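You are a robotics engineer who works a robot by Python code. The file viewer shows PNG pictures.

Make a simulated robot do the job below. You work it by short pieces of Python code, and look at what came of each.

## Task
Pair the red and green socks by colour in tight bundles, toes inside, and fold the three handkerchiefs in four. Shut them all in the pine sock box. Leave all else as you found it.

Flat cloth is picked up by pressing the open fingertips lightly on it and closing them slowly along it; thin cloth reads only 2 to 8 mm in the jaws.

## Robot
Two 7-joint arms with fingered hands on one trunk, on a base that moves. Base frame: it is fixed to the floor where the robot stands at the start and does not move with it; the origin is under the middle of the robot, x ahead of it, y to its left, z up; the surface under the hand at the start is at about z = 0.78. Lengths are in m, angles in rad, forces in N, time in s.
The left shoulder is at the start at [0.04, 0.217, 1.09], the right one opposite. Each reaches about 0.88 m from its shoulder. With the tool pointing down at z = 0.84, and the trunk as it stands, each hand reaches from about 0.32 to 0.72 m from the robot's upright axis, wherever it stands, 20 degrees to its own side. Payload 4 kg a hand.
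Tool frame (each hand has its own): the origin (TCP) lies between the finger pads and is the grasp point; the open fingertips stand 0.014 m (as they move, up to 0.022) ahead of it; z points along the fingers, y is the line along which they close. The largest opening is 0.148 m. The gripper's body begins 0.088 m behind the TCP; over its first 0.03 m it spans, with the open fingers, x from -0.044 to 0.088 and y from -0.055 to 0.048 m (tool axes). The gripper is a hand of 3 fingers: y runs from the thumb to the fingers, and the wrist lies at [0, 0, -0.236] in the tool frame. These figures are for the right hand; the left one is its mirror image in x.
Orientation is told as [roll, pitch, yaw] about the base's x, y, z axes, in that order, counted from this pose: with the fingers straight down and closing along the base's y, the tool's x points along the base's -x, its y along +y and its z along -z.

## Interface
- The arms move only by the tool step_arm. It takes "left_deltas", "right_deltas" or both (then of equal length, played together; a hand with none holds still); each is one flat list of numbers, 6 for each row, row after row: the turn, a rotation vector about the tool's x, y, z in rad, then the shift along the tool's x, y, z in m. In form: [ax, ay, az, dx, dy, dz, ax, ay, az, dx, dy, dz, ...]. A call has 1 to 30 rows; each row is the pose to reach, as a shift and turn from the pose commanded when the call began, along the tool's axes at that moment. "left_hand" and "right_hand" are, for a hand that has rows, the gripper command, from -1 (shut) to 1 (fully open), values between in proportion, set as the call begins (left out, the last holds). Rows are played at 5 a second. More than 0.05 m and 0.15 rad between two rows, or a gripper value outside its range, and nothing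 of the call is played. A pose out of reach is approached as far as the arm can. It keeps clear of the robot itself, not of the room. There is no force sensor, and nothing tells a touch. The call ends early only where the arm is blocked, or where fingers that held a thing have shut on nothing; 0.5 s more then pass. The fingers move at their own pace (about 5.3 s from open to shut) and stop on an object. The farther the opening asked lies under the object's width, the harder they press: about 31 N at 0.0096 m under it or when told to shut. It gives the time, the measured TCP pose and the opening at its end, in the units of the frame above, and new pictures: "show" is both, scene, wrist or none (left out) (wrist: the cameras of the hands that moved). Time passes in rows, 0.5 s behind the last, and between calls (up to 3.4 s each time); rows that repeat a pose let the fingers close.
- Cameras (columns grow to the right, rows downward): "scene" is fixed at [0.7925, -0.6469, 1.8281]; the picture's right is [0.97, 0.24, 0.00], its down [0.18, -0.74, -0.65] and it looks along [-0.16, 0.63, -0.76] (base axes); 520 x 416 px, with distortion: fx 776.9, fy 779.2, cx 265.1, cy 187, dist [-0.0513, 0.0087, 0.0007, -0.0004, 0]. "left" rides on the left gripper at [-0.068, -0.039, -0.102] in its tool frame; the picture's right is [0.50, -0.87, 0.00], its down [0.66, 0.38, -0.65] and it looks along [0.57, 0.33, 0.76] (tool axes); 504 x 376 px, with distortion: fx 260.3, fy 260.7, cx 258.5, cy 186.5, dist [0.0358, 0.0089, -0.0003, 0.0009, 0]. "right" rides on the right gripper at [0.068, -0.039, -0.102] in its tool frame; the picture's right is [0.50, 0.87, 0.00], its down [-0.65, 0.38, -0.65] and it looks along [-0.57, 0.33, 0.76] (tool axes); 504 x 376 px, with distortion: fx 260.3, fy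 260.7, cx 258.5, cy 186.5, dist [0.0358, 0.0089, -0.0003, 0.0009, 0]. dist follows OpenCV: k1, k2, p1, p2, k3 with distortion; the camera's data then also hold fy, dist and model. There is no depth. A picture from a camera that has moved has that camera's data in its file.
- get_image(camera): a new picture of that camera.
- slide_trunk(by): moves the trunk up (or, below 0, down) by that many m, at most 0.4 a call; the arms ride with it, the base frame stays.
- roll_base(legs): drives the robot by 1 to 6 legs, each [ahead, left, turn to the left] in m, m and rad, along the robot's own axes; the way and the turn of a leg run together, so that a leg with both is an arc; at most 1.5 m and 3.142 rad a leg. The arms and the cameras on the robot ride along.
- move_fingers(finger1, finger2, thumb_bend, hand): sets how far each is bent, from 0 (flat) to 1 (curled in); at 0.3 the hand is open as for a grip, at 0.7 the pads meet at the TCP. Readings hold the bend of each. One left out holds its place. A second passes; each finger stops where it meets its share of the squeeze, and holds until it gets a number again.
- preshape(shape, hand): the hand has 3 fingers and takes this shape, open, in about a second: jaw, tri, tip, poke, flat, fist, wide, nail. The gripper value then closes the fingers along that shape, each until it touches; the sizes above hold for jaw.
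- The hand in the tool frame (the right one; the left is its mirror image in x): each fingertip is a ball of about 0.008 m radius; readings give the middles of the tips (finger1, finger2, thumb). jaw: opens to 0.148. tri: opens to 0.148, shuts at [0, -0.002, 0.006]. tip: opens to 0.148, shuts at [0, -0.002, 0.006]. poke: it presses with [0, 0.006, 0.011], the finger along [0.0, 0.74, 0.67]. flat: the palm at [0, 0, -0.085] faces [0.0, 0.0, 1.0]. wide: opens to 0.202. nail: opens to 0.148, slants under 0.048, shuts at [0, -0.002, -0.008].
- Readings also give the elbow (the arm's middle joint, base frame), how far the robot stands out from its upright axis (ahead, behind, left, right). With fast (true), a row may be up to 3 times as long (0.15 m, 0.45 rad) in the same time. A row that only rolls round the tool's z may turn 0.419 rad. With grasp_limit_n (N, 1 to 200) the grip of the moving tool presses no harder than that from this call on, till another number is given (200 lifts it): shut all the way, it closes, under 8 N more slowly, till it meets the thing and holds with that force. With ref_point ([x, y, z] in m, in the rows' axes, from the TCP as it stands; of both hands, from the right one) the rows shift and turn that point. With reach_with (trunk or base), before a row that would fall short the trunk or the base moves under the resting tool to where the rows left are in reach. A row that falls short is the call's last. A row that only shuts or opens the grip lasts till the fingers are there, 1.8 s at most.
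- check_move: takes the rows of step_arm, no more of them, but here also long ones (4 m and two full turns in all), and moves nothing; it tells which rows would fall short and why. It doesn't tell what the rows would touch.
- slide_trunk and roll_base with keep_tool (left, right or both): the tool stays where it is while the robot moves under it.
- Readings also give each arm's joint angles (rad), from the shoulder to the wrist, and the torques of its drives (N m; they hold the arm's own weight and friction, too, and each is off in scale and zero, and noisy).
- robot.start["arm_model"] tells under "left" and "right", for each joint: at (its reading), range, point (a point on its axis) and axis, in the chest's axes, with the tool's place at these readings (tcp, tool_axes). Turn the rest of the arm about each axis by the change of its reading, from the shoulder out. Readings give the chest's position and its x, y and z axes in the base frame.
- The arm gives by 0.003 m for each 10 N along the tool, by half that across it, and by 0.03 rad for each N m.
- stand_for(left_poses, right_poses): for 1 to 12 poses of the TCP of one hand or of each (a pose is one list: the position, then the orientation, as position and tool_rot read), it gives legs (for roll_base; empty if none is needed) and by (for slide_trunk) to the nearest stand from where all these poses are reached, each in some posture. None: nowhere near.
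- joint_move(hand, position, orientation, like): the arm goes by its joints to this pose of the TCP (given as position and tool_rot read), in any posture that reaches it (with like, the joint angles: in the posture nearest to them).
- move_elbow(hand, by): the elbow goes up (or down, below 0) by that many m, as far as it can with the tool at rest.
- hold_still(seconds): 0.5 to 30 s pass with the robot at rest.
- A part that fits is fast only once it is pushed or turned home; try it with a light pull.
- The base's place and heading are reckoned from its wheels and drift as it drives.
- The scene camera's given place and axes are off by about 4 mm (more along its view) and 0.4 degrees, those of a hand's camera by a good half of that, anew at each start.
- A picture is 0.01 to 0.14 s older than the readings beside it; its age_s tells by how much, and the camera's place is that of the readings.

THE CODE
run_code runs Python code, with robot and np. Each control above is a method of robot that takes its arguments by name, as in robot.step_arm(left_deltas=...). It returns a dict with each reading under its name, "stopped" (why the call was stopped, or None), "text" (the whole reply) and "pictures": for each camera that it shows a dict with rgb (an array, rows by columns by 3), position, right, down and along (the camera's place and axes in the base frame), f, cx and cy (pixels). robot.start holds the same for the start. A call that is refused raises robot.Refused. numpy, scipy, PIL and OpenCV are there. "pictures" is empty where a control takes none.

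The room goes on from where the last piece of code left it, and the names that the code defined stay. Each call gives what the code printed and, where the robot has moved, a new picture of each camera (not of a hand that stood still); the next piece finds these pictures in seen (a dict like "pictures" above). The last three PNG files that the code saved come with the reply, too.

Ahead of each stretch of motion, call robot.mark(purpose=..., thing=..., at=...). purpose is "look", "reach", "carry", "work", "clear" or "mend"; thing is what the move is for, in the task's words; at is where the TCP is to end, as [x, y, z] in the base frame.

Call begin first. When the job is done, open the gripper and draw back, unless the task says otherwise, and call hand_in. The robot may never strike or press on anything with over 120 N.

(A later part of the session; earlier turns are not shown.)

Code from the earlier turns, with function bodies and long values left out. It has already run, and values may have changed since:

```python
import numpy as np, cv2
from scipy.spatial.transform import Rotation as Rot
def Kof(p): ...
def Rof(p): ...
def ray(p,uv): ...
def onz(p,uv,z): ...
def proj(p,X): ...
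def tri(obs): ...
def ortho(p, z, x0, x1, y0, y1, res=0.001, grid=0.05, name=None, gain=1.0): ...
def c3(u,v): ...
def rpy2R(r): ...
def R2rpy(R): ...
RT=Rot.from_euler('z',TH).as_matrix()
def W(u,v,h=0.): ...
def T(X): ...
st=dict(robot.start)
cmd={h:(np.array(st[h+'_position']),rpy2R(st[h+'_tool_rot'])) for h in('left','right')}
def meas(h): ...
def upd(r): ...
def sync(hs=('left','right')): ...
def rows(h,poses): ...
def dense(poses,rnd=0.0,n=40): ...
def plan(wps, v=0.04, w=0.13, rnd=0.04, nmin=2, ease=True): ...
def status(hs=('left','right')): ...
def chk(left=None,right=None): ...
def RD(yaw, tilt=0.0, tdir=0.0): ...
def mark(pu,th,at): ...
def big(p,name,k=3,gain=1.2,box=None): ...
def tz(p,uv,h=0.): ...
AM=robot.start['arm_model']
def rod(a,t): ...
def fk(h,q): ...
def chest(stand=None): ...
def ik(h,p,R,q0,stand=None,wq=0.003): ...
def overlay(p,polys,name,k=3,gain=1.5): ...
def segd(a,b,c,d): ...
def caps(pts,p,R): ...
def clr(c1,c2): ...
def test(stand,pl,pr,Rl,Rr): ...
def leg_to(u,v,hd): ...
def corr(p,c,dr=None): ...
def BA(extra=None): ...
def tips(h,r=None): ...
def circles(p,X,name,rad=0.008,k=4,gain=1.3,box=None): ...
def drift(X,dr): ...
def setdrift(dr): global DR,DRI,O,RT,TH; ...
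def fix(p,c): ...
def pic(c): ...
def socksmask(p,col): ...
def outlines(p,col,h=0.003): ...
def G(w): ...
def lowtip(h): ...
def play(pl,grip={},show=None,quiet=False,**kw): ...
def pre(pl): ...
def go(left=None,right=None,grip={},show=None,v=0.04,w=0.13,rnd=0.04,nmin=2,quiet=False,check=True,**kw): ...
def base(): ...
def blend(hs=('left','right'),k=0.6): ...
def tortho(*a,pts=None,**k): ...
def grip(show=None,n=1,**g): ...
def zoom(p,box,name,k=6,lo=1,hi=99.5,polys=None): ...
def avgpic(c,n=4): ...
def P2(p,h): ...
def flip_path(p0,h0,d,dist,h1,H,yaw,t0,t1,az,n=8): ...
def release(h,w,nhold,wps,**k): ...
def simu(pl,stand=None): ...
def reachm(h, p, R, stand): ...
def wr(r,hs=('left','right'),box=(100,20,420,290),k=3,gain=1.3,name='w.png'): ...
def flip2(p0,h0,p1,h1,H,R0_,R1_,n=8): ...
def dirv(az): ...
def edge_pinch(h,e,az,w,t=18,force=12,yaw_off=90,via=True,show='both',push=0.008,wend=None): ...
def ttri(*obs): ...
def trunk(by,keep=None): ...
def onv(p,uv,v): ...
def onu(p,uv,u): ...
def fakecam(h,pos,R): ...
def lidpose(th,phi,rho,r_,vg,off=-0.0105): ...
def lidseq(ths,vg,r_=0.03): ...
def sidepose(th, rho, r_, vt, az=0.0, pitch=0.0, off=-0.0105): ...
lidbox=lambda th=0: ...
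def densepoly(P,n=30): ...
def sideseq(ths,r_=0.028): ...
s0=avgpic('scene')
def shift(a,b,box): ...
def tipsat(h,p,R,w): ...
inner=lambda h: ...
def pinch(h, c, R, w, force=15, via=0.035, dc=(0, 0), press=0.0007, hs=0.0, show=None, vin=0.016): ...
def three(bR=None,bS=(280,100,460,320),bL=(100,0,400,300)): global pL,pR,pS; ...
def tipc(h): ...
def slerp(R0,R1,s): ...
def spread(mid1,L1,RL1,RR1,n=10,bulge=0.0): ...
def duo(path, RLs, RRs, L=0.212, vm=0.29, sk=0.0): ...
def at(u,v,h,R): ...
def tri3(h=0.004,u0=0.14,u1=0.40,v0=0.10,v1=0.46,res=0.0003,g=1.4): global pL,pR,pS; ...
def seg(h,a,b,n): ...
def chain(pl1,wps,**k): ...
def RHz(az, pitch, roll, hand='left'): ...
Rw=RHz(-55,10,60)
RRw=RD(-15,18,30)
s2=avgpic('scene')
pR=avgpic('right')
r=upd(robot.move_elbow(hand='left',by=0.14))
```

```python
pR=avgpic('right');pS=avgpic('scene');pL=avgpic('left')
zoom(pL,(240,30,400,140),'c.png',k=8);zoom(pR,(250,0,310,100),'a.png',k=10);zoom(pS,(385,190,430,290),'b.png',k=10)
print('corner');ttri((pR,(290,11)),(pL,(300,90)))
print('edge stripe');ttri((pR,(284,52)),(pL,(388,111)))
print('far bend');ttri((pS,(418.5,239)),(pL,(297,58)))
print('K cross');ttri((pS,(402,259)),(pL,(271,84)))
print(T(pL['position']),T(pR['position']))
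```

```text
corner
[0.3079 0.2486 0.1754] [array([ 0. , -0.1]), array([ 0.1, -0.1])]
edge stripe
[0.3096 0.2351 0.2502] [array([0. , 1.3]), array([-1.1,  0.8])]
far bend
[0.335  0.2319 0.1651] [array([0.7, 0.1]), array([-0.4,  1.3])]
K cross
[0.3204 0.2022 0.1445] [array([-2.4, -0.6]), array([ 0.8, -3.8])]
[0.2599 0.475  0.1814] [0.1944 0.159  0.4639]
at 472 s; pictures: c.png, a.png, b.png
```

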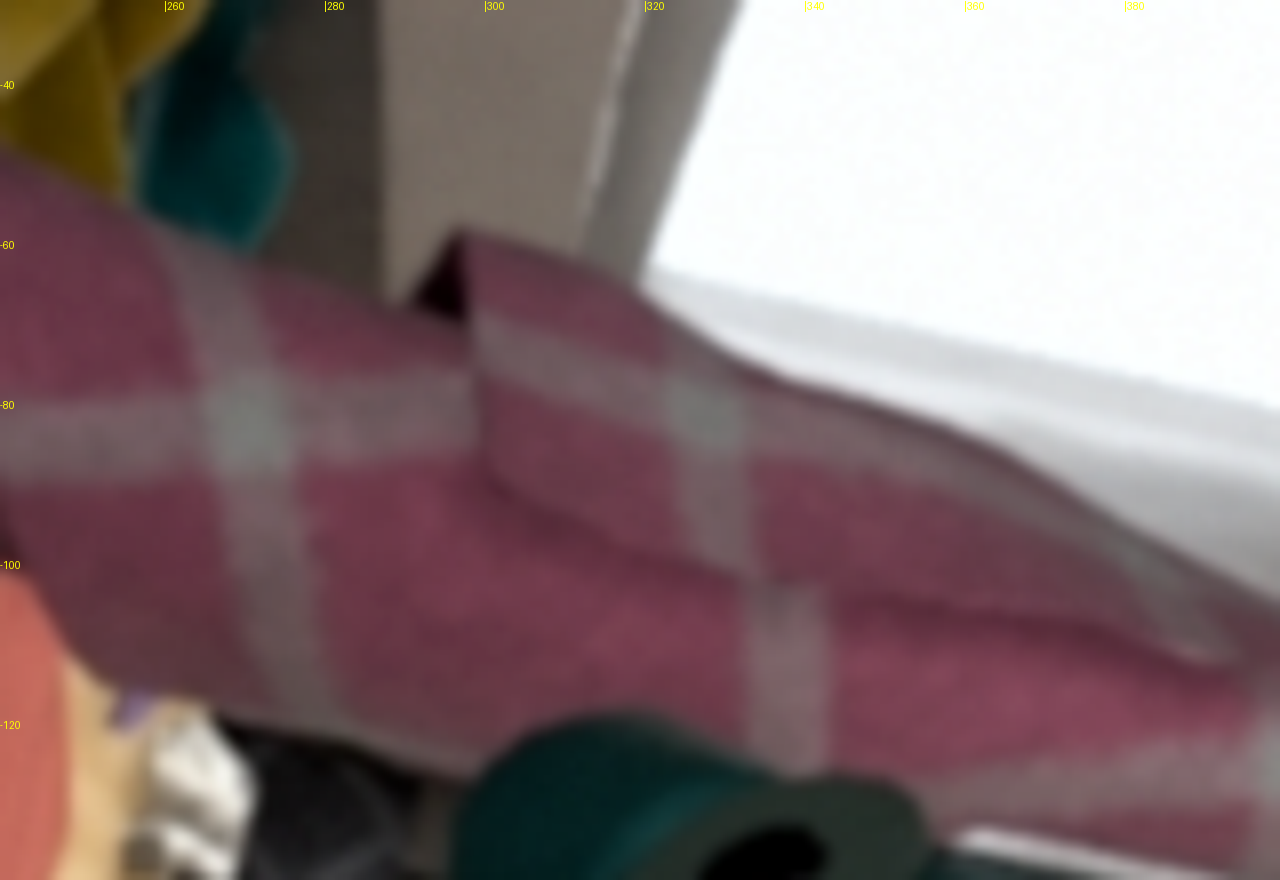

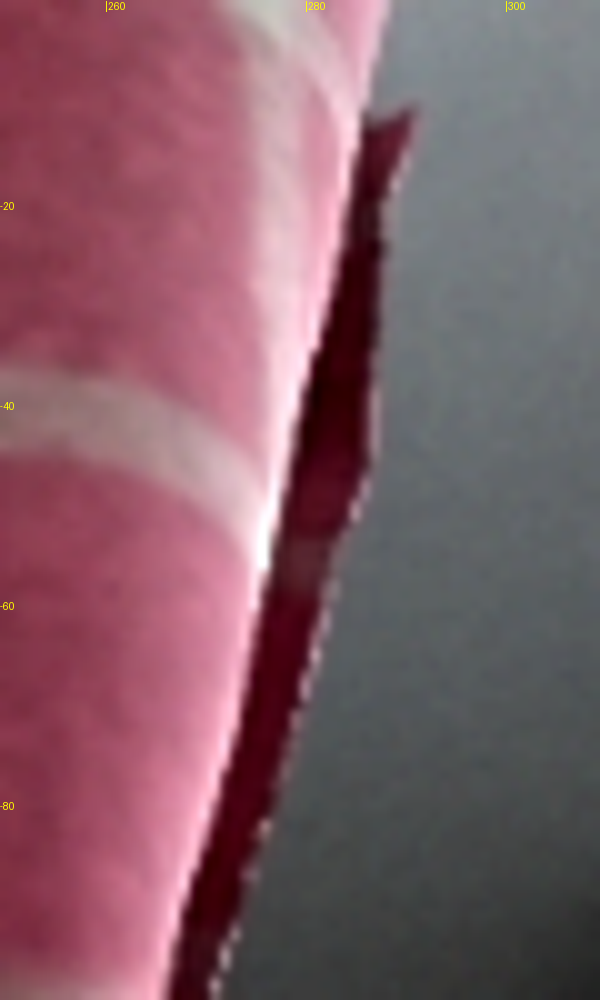

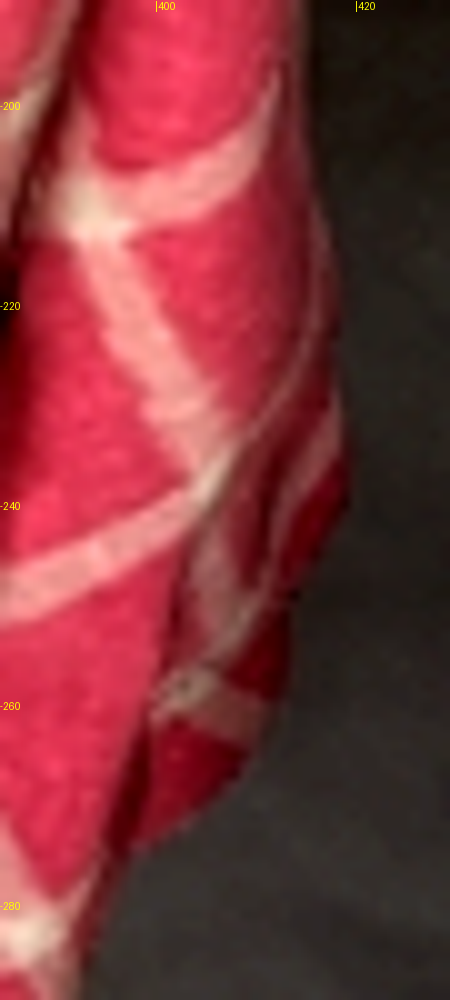

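```python
import inspect
status()
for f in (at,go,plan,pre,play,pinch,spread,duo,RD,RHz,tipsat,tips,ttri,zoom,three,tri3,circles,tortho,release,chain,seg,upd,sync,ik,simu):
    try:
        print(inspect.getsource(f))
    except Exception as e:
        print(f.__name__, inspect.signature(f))
```

```text
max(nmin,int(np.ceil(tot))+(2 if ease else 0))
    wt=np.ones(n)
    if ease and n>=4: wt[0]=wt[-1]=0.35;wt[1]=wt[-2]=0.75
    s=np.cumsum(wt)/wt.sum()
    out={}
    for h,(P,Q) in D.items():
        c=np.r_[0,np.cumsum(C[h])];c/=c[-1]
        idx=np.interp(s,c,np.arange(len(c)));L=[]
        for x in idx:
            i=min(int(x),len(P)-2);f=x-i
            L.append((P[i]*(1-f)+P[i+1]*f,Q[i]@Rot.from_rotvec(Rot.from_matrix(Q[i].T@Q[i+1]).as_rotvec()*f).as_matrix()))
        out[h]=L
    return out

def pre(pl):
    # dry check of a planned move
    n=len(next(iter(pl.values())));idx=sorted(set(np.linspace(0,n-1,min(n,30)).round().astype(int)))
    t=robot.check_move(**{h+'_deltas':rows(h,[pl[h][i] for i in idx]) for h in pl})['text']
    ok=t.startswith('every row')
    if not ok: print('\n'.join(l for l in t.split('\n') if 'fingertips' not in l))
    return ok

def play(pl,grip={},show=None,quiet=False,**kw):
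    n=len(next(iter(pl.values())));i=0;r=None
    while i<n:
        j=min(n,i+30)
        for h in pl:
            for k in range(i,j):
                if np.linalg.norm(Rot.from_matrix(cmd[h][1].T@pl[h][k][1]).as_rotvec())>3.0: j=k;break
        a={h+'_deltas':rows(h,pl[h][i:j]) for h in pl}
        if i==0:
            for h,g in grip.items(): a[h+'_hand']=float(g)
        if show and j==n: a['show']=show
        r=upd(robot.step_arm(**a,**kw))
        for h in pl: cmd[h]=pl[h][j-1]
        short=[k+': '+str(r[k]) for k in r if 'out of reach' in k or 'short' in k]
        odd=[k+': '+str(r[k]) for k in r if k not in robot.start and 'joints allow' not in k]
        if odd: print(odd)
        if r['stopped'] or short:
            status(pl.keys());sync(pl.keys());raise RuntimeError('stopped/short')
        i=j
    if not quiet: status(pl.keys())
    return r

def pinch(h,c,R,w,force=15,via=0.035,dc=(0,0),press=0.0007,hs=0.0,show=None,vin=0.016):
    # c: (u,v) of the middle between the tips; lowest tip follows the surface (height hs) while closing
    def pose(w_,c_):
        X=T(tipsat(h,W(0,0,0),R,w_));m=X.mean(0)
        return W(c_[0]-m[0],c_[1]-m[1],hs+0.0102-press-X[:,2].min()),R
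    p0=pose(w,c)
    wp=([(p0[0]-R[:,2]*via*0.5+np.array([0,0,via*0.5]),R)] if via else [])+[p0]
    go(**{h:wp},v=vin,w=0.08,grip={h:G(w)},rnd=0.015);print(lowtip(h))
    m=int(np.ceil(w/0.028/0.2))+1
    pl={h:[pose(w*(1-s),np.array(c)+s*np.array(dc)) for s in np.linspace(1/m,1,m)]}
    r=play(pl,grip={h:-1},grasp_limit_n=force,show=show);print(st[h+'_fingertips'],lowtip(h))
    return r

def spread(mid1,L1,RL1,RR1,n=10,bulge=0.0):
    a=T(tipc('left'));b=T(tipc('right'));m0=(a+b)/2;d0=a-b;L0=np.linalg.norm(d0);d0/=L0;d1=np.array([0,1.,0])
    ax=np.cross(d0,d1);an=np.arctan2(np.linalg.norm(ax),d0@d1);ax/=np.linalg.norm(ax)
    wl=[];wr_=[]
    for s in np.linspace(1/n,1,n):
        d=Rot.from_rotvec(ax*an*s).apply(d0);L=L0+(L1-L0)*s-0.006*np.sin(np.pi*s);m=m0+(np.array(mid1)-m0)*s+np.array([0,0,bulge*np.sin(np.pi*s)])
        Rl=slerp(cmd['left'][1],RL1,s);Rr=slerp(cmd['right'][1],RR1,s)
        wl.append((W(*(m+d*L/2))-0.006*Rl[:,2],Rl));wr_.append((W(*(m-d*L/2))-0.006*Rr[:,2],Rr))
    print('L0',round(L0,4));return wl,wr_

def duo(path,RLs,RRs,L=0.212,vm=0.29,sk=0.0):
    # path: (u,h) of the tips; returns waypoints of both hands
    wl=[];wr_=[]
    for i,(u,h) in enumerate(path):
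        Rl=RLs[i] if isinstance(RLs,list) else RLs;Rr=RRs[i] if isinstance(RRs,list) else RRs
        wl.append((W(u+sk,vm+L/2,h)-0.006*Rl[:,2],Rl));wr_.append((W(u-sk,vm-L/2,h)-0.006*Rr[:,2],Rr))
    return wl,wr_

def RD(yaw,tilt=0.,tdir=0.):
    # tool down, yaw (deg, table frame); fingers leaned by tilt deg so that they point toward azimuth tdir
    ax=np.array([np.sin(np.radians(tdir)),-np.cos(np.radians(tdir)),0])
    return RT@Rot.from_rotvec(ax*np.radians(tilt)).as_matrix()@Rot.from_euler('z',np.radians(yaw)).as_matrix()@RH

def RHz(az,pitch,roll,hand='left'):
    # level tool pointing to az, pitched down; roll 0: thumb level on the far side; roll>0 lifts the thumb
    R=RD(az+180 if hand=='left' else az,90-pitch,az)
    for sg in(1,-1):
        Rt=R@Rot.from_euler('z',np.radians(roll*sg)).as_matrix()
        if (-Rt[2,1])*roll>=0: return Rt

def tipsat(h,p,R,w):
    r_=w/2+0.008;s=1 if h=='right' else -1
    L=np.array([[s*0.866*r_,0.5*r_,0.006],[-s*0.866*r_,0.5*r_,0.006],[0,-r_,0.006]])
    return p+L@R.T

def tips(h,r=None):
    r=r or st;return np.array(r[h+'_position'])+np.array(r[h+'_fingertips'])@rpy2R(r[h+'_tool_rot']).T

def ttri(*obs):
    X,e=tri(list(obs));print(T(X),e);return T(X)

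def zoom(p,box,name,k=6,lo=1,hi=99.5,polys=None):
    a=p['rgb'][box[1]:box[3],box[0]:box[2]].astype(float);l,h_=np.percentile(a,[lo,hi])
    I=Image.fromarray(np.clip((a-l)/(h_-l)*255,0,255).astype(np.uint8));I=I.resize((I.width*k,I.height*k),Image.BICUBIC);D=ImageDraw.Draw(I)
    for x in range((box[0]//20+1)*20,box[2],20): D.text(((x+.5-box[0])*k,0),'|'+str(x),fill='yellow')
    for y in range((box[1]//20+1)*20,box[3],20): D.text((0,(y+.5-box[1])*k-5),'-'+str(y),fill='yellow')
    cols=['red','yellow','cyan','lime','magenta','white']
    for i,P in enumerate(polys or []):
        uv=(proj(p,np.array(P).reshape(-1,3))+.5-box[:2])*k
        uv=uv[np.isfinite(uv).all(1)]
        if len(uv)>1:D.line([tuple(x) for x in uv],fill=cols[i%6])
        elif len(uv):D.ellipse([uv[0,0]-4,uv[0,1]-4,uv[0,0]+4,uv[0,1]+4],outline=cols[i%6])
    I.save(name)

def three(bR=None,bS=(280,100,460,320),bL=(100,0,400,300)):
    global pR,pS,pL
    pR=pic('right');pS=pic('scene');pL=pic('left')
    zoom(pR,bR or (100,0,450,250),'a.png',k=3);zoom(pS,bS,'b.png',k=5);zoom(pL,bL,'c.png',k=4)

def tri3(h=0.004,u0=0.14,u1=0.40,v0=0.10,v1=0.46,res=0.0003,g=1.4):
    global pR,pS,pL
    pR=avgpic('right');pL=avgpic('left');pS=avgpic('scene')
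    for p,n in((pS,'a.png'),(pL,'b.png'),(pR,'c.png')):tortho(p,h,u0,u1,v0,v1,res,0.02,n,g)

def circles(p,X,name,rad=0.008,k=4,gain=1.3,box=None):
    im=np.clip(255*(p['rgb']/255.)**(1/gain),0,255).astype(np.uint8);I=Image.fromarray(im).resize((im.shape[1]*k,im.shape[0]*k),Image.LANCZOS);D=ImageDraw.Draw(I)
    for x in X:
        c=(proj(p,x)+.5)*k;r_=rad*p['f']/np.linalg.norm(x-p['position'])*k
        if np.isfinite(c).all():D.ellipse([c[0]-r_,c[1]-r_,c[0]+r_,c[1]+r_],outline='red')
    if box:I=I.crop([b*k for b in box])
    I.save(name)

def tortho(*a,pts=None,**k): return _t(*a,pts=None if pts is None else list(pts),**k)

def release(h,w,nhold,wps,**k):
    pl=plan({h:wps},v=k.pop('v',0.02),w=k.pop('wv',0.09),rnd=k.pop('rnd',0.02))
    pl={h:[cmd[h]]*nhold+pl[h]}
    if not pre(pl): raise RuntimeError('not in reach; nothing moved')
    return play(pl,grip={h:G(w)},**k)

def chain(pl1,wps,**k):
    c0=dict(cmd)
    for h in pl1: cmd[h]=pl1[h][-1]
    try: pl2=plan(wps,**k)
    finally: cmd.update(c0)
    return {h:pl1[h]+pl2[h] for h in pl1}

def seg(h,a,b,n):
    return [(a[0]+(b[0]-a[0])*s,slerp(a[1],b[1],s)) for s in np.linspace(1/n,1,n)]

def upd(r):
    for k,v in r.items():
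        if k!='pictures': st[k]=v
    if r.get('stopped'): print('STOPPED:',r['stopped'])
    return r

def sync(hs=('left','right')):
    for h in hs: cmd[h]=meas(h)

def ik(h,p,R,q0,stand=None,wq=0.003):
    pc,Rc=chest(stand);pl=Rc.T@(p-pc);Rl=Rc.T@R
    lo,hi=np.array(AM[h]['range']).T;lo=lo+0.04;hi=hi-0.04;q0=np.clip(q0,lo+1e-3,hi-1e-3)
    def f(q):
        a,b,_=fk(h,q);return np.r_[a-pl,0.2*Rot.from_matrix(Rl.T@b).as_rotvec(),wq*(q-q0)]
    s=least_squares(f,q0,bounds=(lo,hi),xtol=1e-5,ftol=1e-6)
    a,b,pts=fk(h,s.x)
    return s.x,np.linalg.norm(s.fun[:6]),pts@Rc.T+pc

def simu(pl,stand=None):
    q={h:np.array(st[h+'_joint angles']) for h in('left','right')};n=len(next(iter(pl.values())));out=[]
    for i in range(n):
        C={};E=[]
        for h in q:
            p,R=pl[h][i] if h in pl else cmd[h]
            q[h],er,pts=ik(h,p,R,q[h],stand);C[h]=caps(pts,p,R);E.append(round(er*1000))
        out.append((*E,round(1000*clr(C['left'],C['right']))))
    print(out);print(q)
at 472 s; pictures: none, as the robot has not moved
```

```python
status()
three(bR=(100,0,450,300),bS=(280,100,460,320),bL=(100,0,400,300))
print(T(tips('left')),T(tips('right')))
```

```text
left T [0.2434 0.3475 0.1686] err mm [0. 0. 0.] rot err 0.0 w 0.045 q [1.311, 1.126, -1.532, 2.299, -2.787, 0.319, 1.55] elb [0.0108 0.7989 0.247 ]
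right T [0.2945 0.2004 0.3928] err mm [0. 0. 0.] rot err 0.0 w 0.0 q [2.403, 0.239, -1.977, 1.225, -1.379, 1.684, 2.03] elb [ 0.0178 -0.0143  0.552 ]
[[0.2526 0.354  0.1403]
 [0.2212 0.3264 0.1714]
 [0.2648 0.3484 0.1904]] [[0.2929 0.208  0.3853]
 [0.3026 0.2051 0.3881]
 [0.2955 0.1935 0.3834]]
at 472 s; pictures: a.png, b.png, c.png
```

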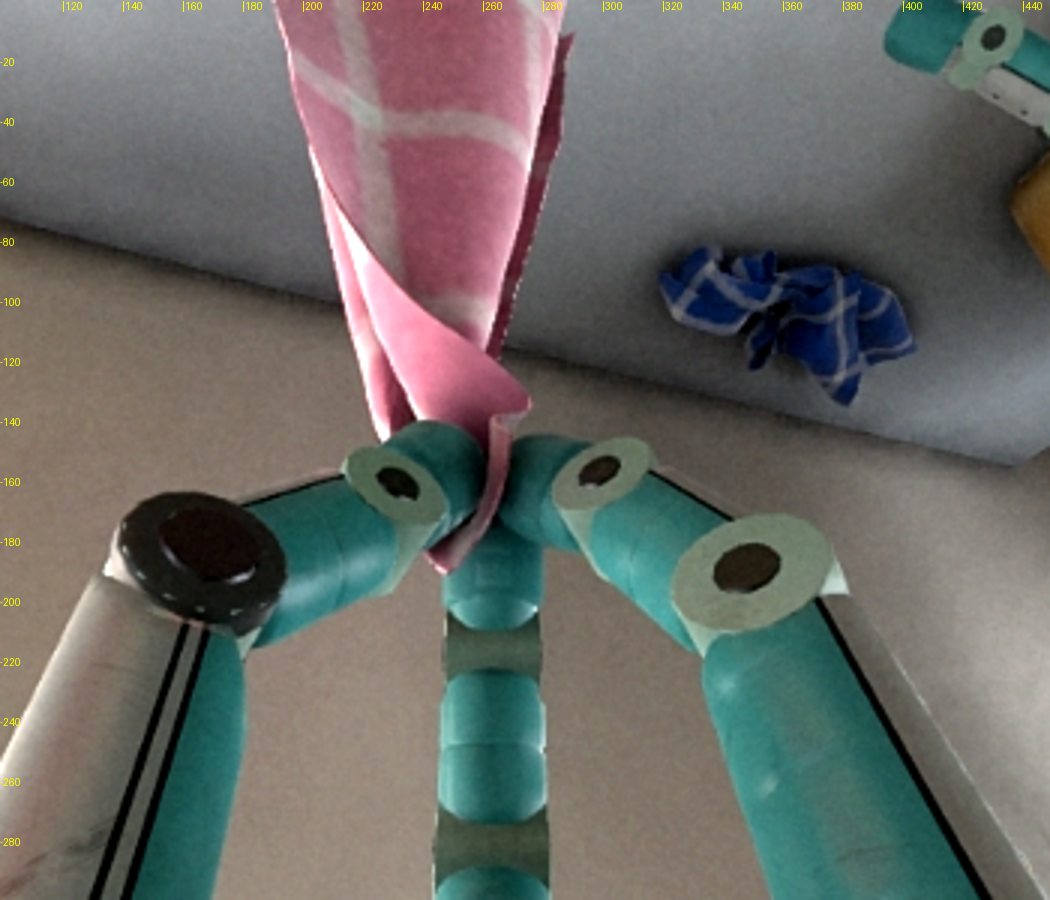

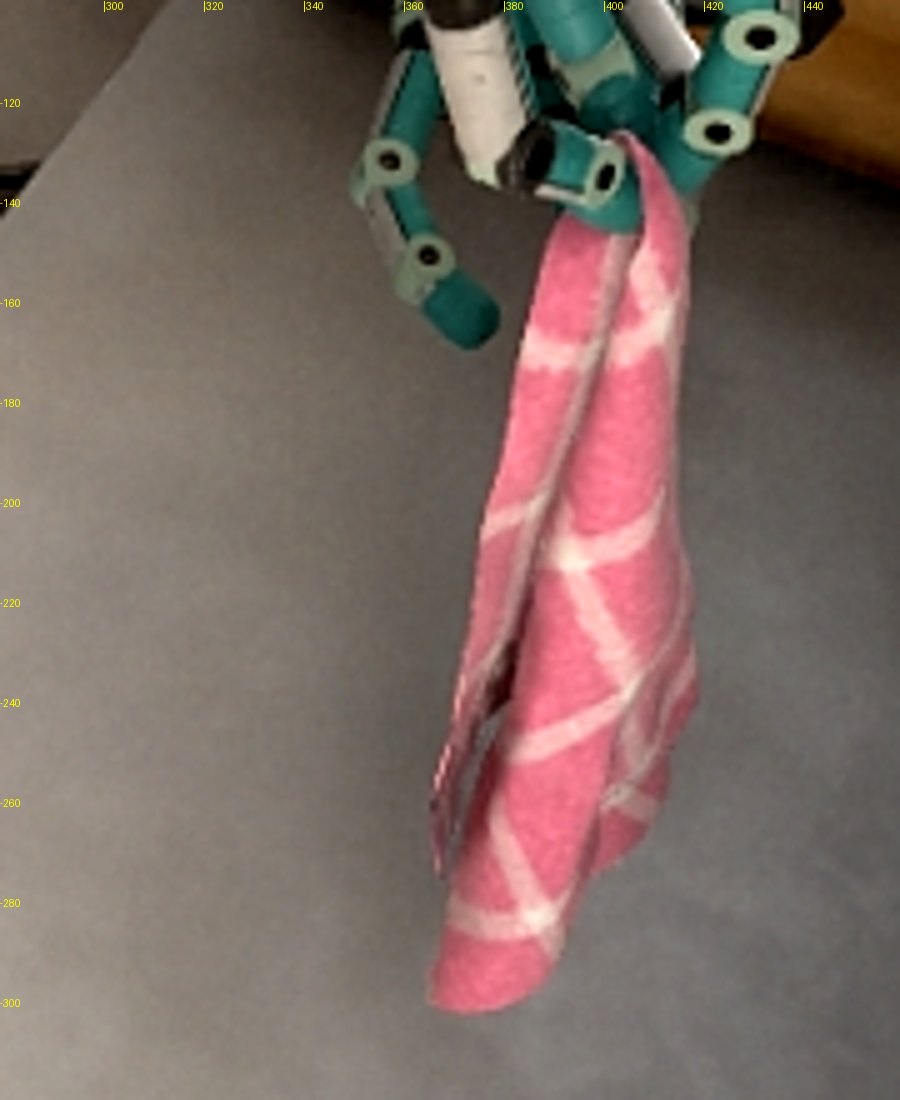

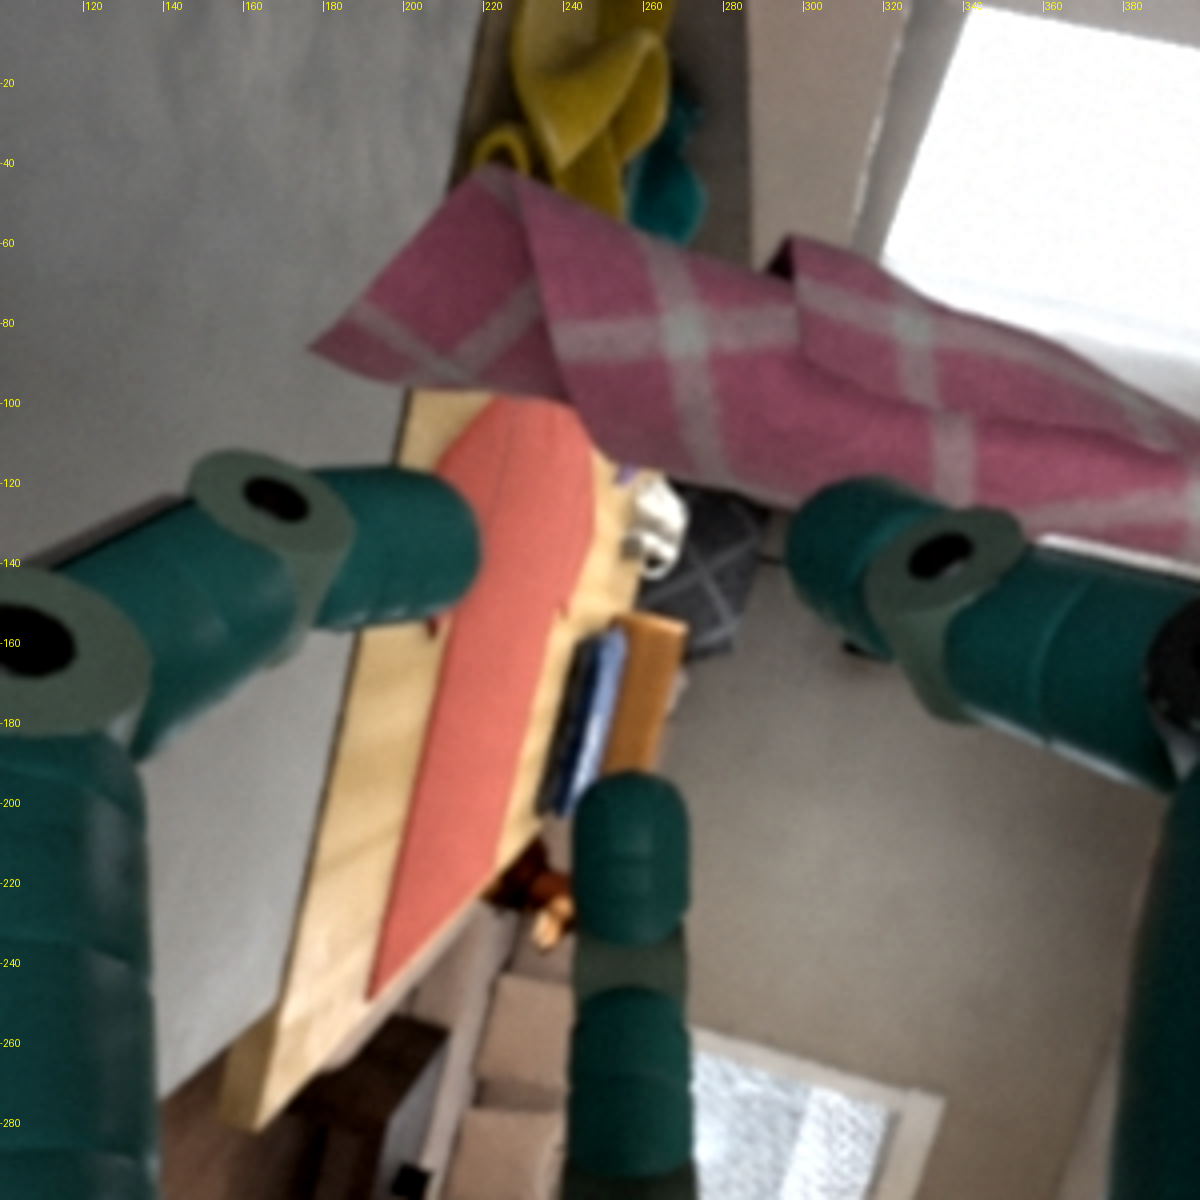

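```python
Cc=np.array([0.308,0.249,0.175]);aa=np.array([0.85,-0.53,0]);nn=np.array([0.53,0.85,0])
Rw=cmd['left'][1].copy()
def f2pose(X,R,w,i=1,h='left'):
    off=tipsat(h,np.zeros(3),R,w)[i]
    return (W(*X)-off,R)
Rw=RHz(-55,16,52)
print(T(tipsat('left',W(0,0,0),Rw,0.03)))
S0=Cc+0.008*aa+0.002*nn;S0[2]=0.153
p1=f2pose(S0,Rw,0.03);p0=f2pose(S0-0.015*aa+0.03*nn,Rw,0.03)
pl=plan({'left':[p0,p1]},v=0.022,w=0.08,rnd=0.02);print(pre(pl));simu(pl)
q,e,pts=ik('left',*p1,np.array(st['left_joint angles']));print(q,e,T(pts))
```

```text
[[ 0.007   0.005  -0.0222]
 [-0.0148 -0.0185  0.0014]
 [ 0.0178 -0.0007  0.0158]]
True
[(0, 0, 267), (0, 0, 262), (0, 0, 256), (0, 0, 251), (0, 0, 247), (0, 0, 243), (0, 0, 236), (0, 0, 230), (0, 0, 227)]
{'left': array([ 1.357 ,  0.7807, -1.5381,  1.9989, -2.818 ,  0.4757,  1.5383]), 'right': array([ 2.3962,  0.2205, -1.9838,  1.1785, -1.3768,  1.7076,  1.9928])}
[ 1.3576  0.7807 -1.5389  1.999  -2.819   0.4753  1.5397] 1.9482040711762396e-05 [[-0.1999  0.428   0.2928]
 [-0.1941  0.4978  0.2928]
 [-0.1119  0.5685  0.2763]
 [ 0.0989  0.7102  0.2345]
 [ 0.1508  0.6327  0.2249]
 [ 0.2008  0.4507  0.2165]
 [ 0.2311  0.4073  0.2014]]
at 472 s; pictures: scene
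```

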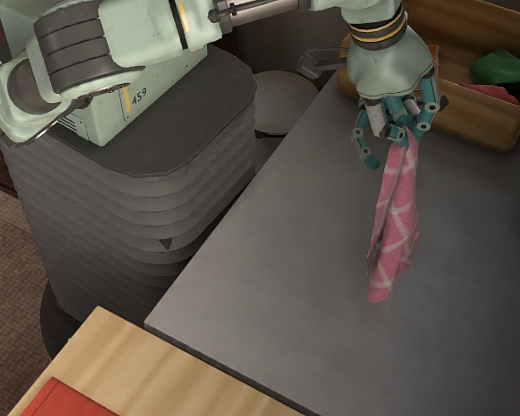

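```python
mark('reach','pink handkerchief',p1[0])
play(pl,grip={'left':G(0.03)})
print(T(tips('left')))
three(bR=(150,0,450,250),bS=(320,140,460,320),bL=(130,20,400,260))
```

```text
left T [0.331  0.2644 0.1519] err mm [ 0.1 -0.6  0.3] rot err 0.007 w 0.03 q [1.203, 0.768, -1.337, 2.018, -2.695, 0.571, 1.281] elb [0.0909 0.7073 0.197 ]
[[0.3379 0.2694 0.1305]
 [0.3158 0.2465 0.1532]
 [0.3487 0.2641 0.1682]]
at 475 s; pictures: scene, left, a.png, b.png, c.png
```

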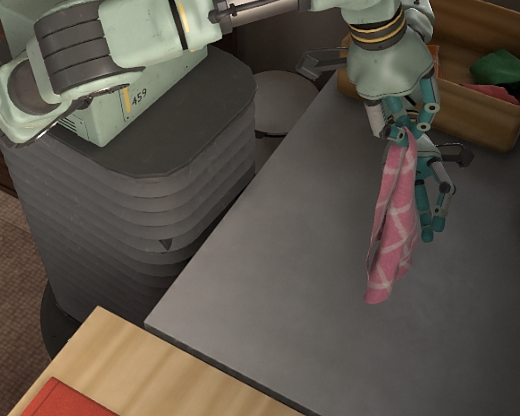

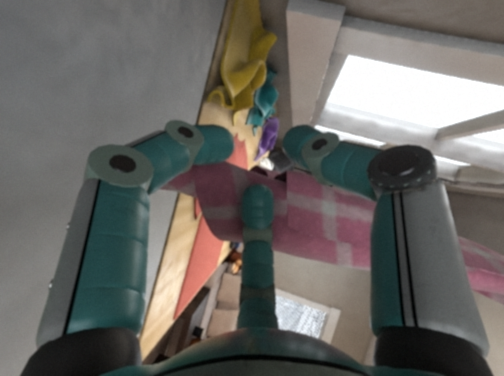

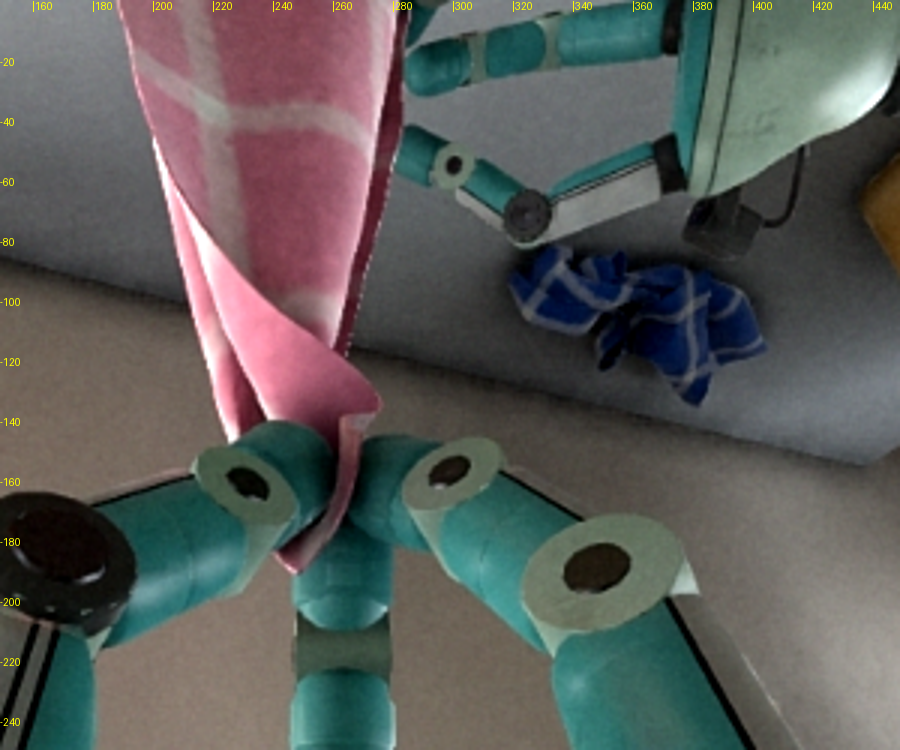

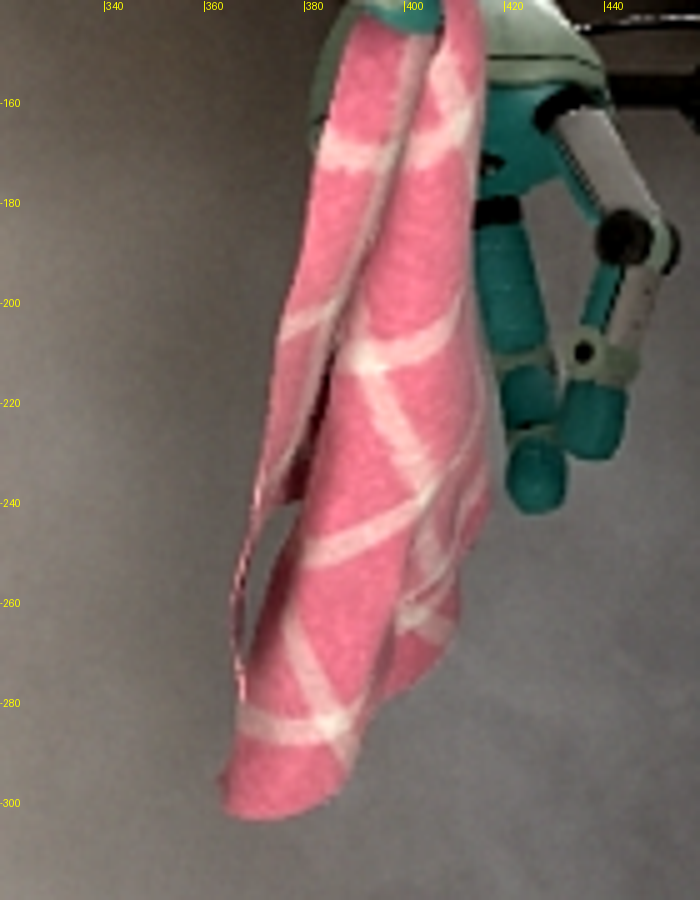

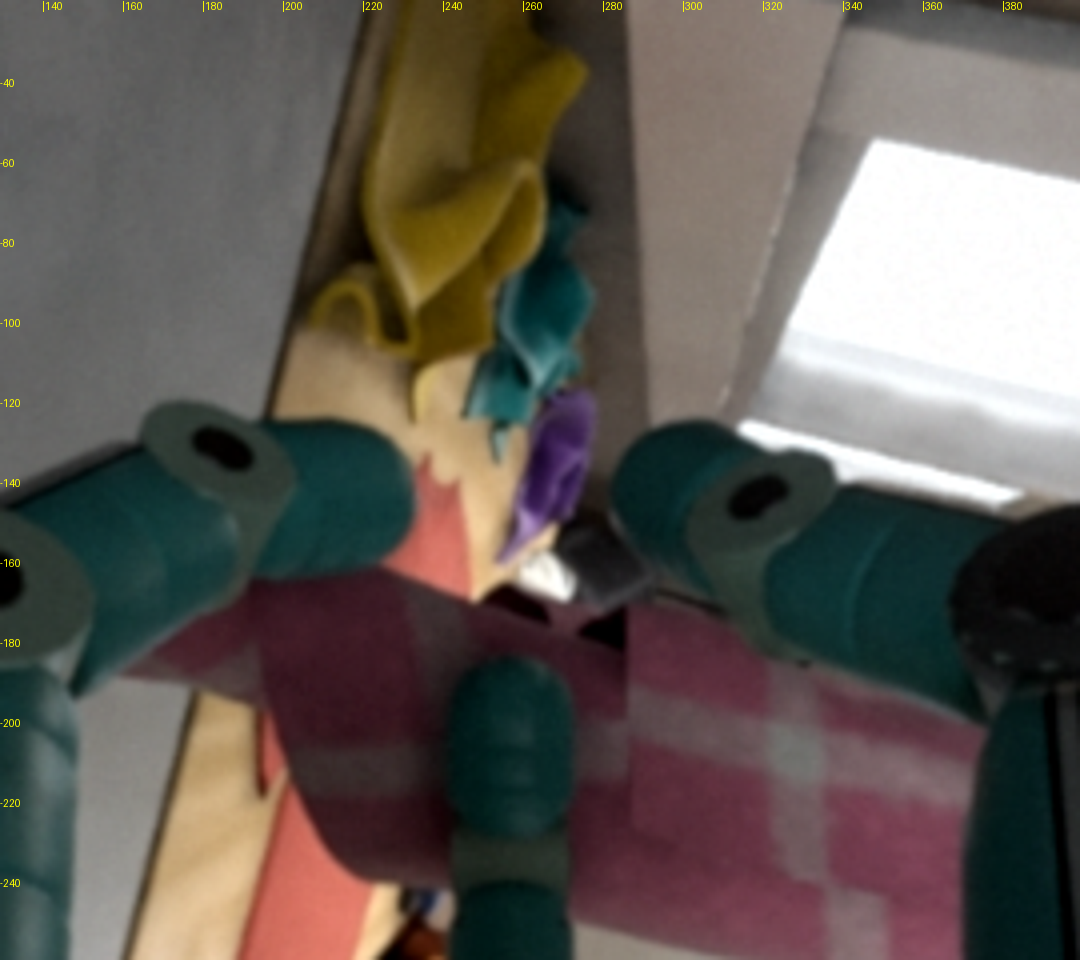

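```python
pL=avgpic('left');pR=avgpic('right');pS=avgpic('scene')
zoom(pL,(230,150,380,280),'a.png',k=7,lo=2,hi=85)
zoom(pR,(250,0,340,90),'b.png',k=10)
zoom(pS,(380,190,450,290),'c.png',k=10)
print(proj(pL,W(*Cc)),proj(pR,W(*Cc)),proj(pS,W(*Cc)))
print(proj(pR,tips('left')),proj(pS,tips('left')),proj(pL,tips('left')))
```

```text
[289.6244 226.6364] [290.5247  10.9013] [407.3163 219.1245]
[[290.7432  23.6731]
 [283.1073   7.0215]
 [285.8522  49.3796]] [[427.2151 236.2115]
 [409.5498 231.7034]
 [437.001  225.8984]] [[217.3174 148.9829]
 [256.5965 201.0842]
 [299.6242 149.0587]]
at 475 s; pictures: a.png, b.png, c.png
```

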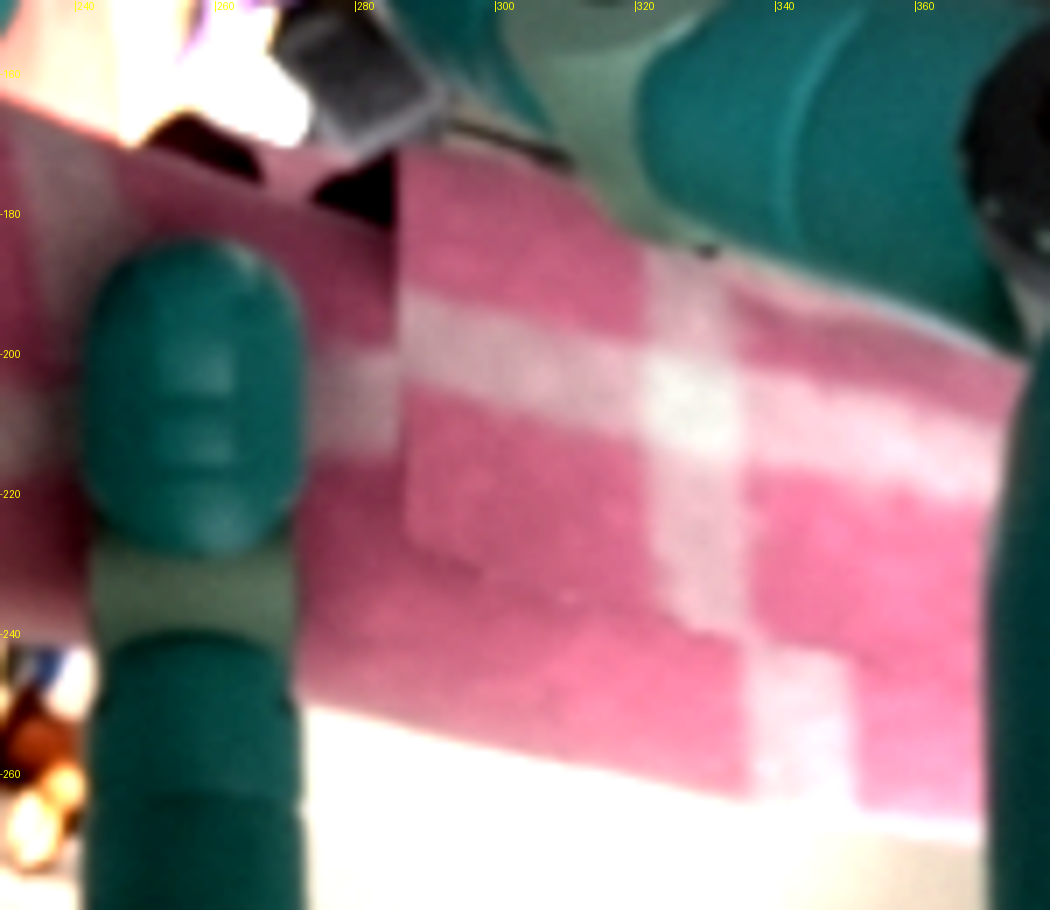

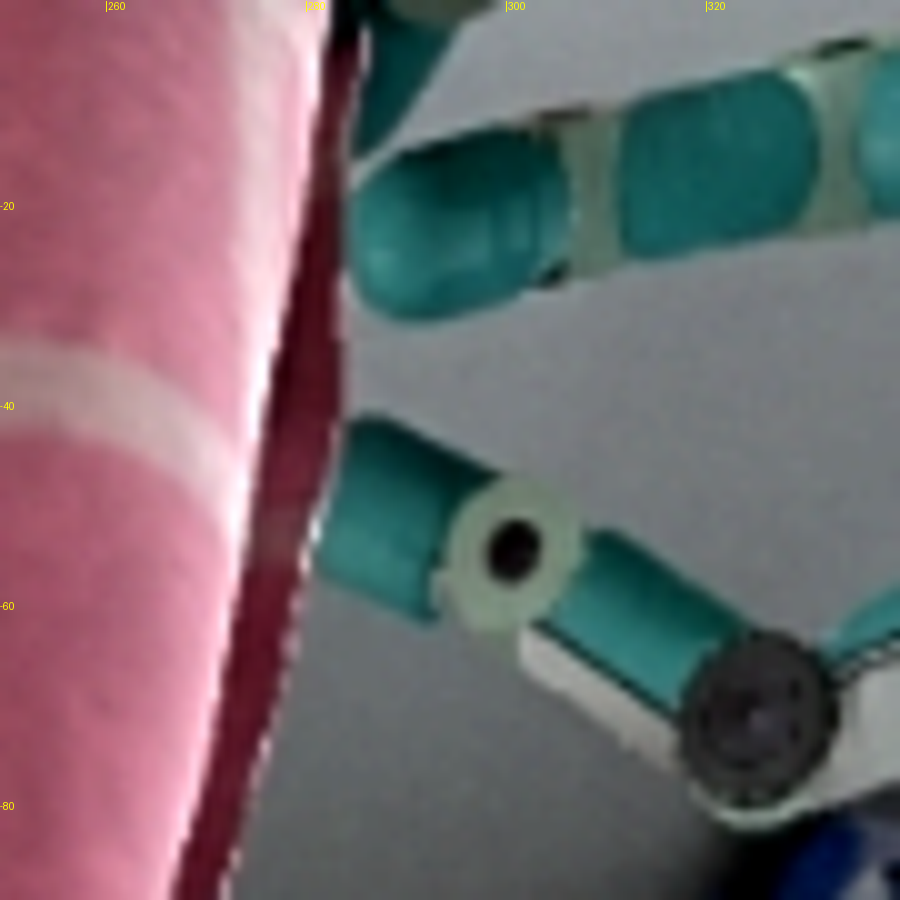

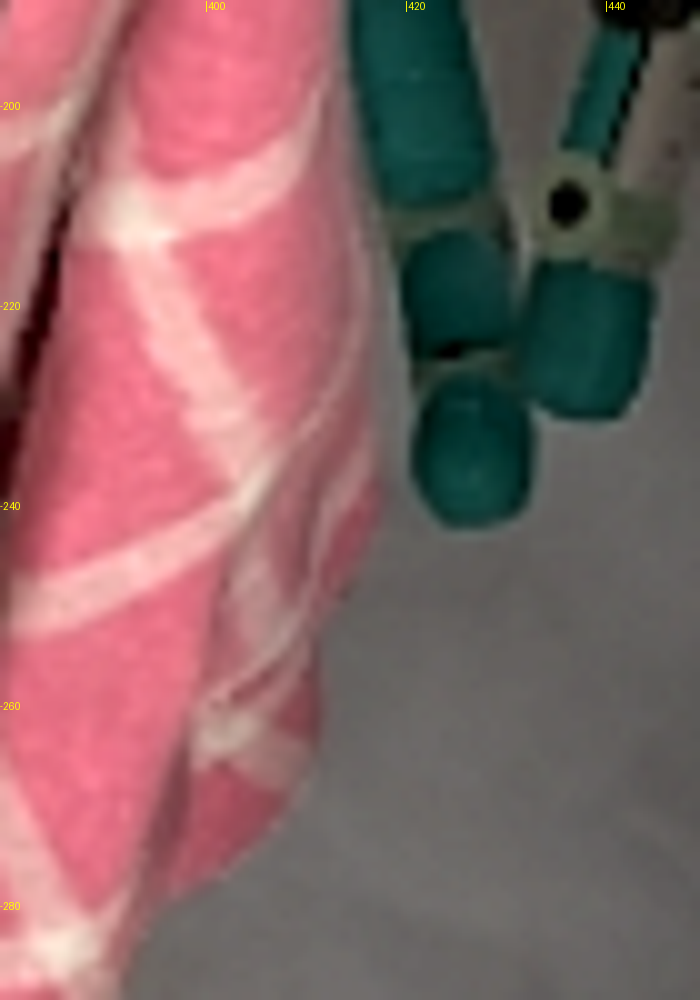

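```python
print(AM['right']['range'][6],AM['left']['range'])
Rw2=RHz(-55,24,52)
pLw=at(0.25,0.335,0.195,Rw2)
cR=T(tipc('right'))
wr=[at(cR[0],cR[1],cR[2],RD(y,18,29)) for y in (20,50,80,110,140,165,183)]
plL=plan({'left':[at(0.325,0.285,0.165,slerp(cmd['left'][1],Rw2,0.3)),pLw]},v=0.03,w=0.08,rnd=0.02)
plR=plan({'right':wr},v=0.03,w=0.145,rnd=0.001)
nL=len(plL['left']);nR=len(plR['right']);print(nL,nR)
pl={'left':plL['left']+[plL['left'][-1]]*(nR+2-nL),'right':[cmd['right']]*2+plR['right']}
print(pre(pl));simu(pl)
```

```text
[-3.00197, 3.00197] [[-1.15192, 2.96706], [-0.40143, 2.56563], [-2.56563, 2.56563], [0.03491, 2.51327], [-2.86234, 2.86234], [-2.86234, 2.86234], [-3.00197, 3.00197]]
7 26
right hand would fall short: row 26, 27, 28 (row 26: joint 5, 7 at its end (1 is at the shoulder); short by 0.002 m and 1.553 rad; another posture of the arm reaches the last pose; with reach_with the robot looks for a place from which the rows are in reach)
False
[(0, 0, 225), (0, 0, 222), (0, 0, 220), (0, 0, 220), (0, 0, 222), (0, 0, 225), (0, 0, 226), (0, 0, 226), (0, 0, 226), (0, 0, 226), (0, 0, 226), (0, 0, 226), (0, 0, 226), (0, 0, 226), (0, 0, 226), (0, 0, 226), (0, 0, 226), (0, 0, 226), (0, 0, 226), (0, 0, 226), (0, 0, 226), (0, 0, 226), (0, 0, 226), (0, 0, 226), (0, 0, 226), (0, 0, 226), (0, 0, 226), (0, 0, 226)]
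{'left': array([ 1.4493,  1.0477, -1.4139,  2.3365, -2.4232,  0.7386,  1.1968]), 'right': array([ 2.3464,  0.2349, -1.8799,  1.1669, -1.4926,  1.7887, -1.3772])}
at 475 s; pictures: scene
```

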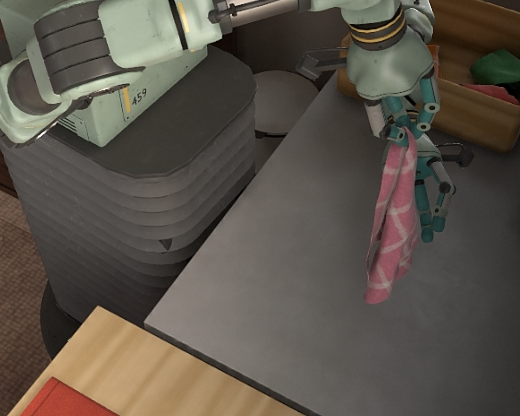

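```python
mark('work','pink handkerchief',wr[-1][0])
play(pl,grip={'left':G(0.04)})
three(bR=(100,0,450,250),bS=(320,110,470,320),bL=(100,0,450,300))
```

```text
left T [0.2472 0.3391 0.1973] err mm [ 0.2 -0.4 -0.1] rot err 0.008 w 0.0405 q [1.414, 1.047, -1.391, 2.354, -2.468, 0.752, 1.218] elb [0.0366 0.7813 0.266 ]
right T [0.2951 0.2005 0.3924] err mm [ 0.6  0.  -0.4] rot err 0.003 w 0.0 q [2.339, 0.255, -1.857, 1.211, -1.513, 1.78, -1.344] elb [ 0.0299 -0.0202  0.537 ]
at 484 s; pictures: scene, right, left, a.png, b.png, c.png
```

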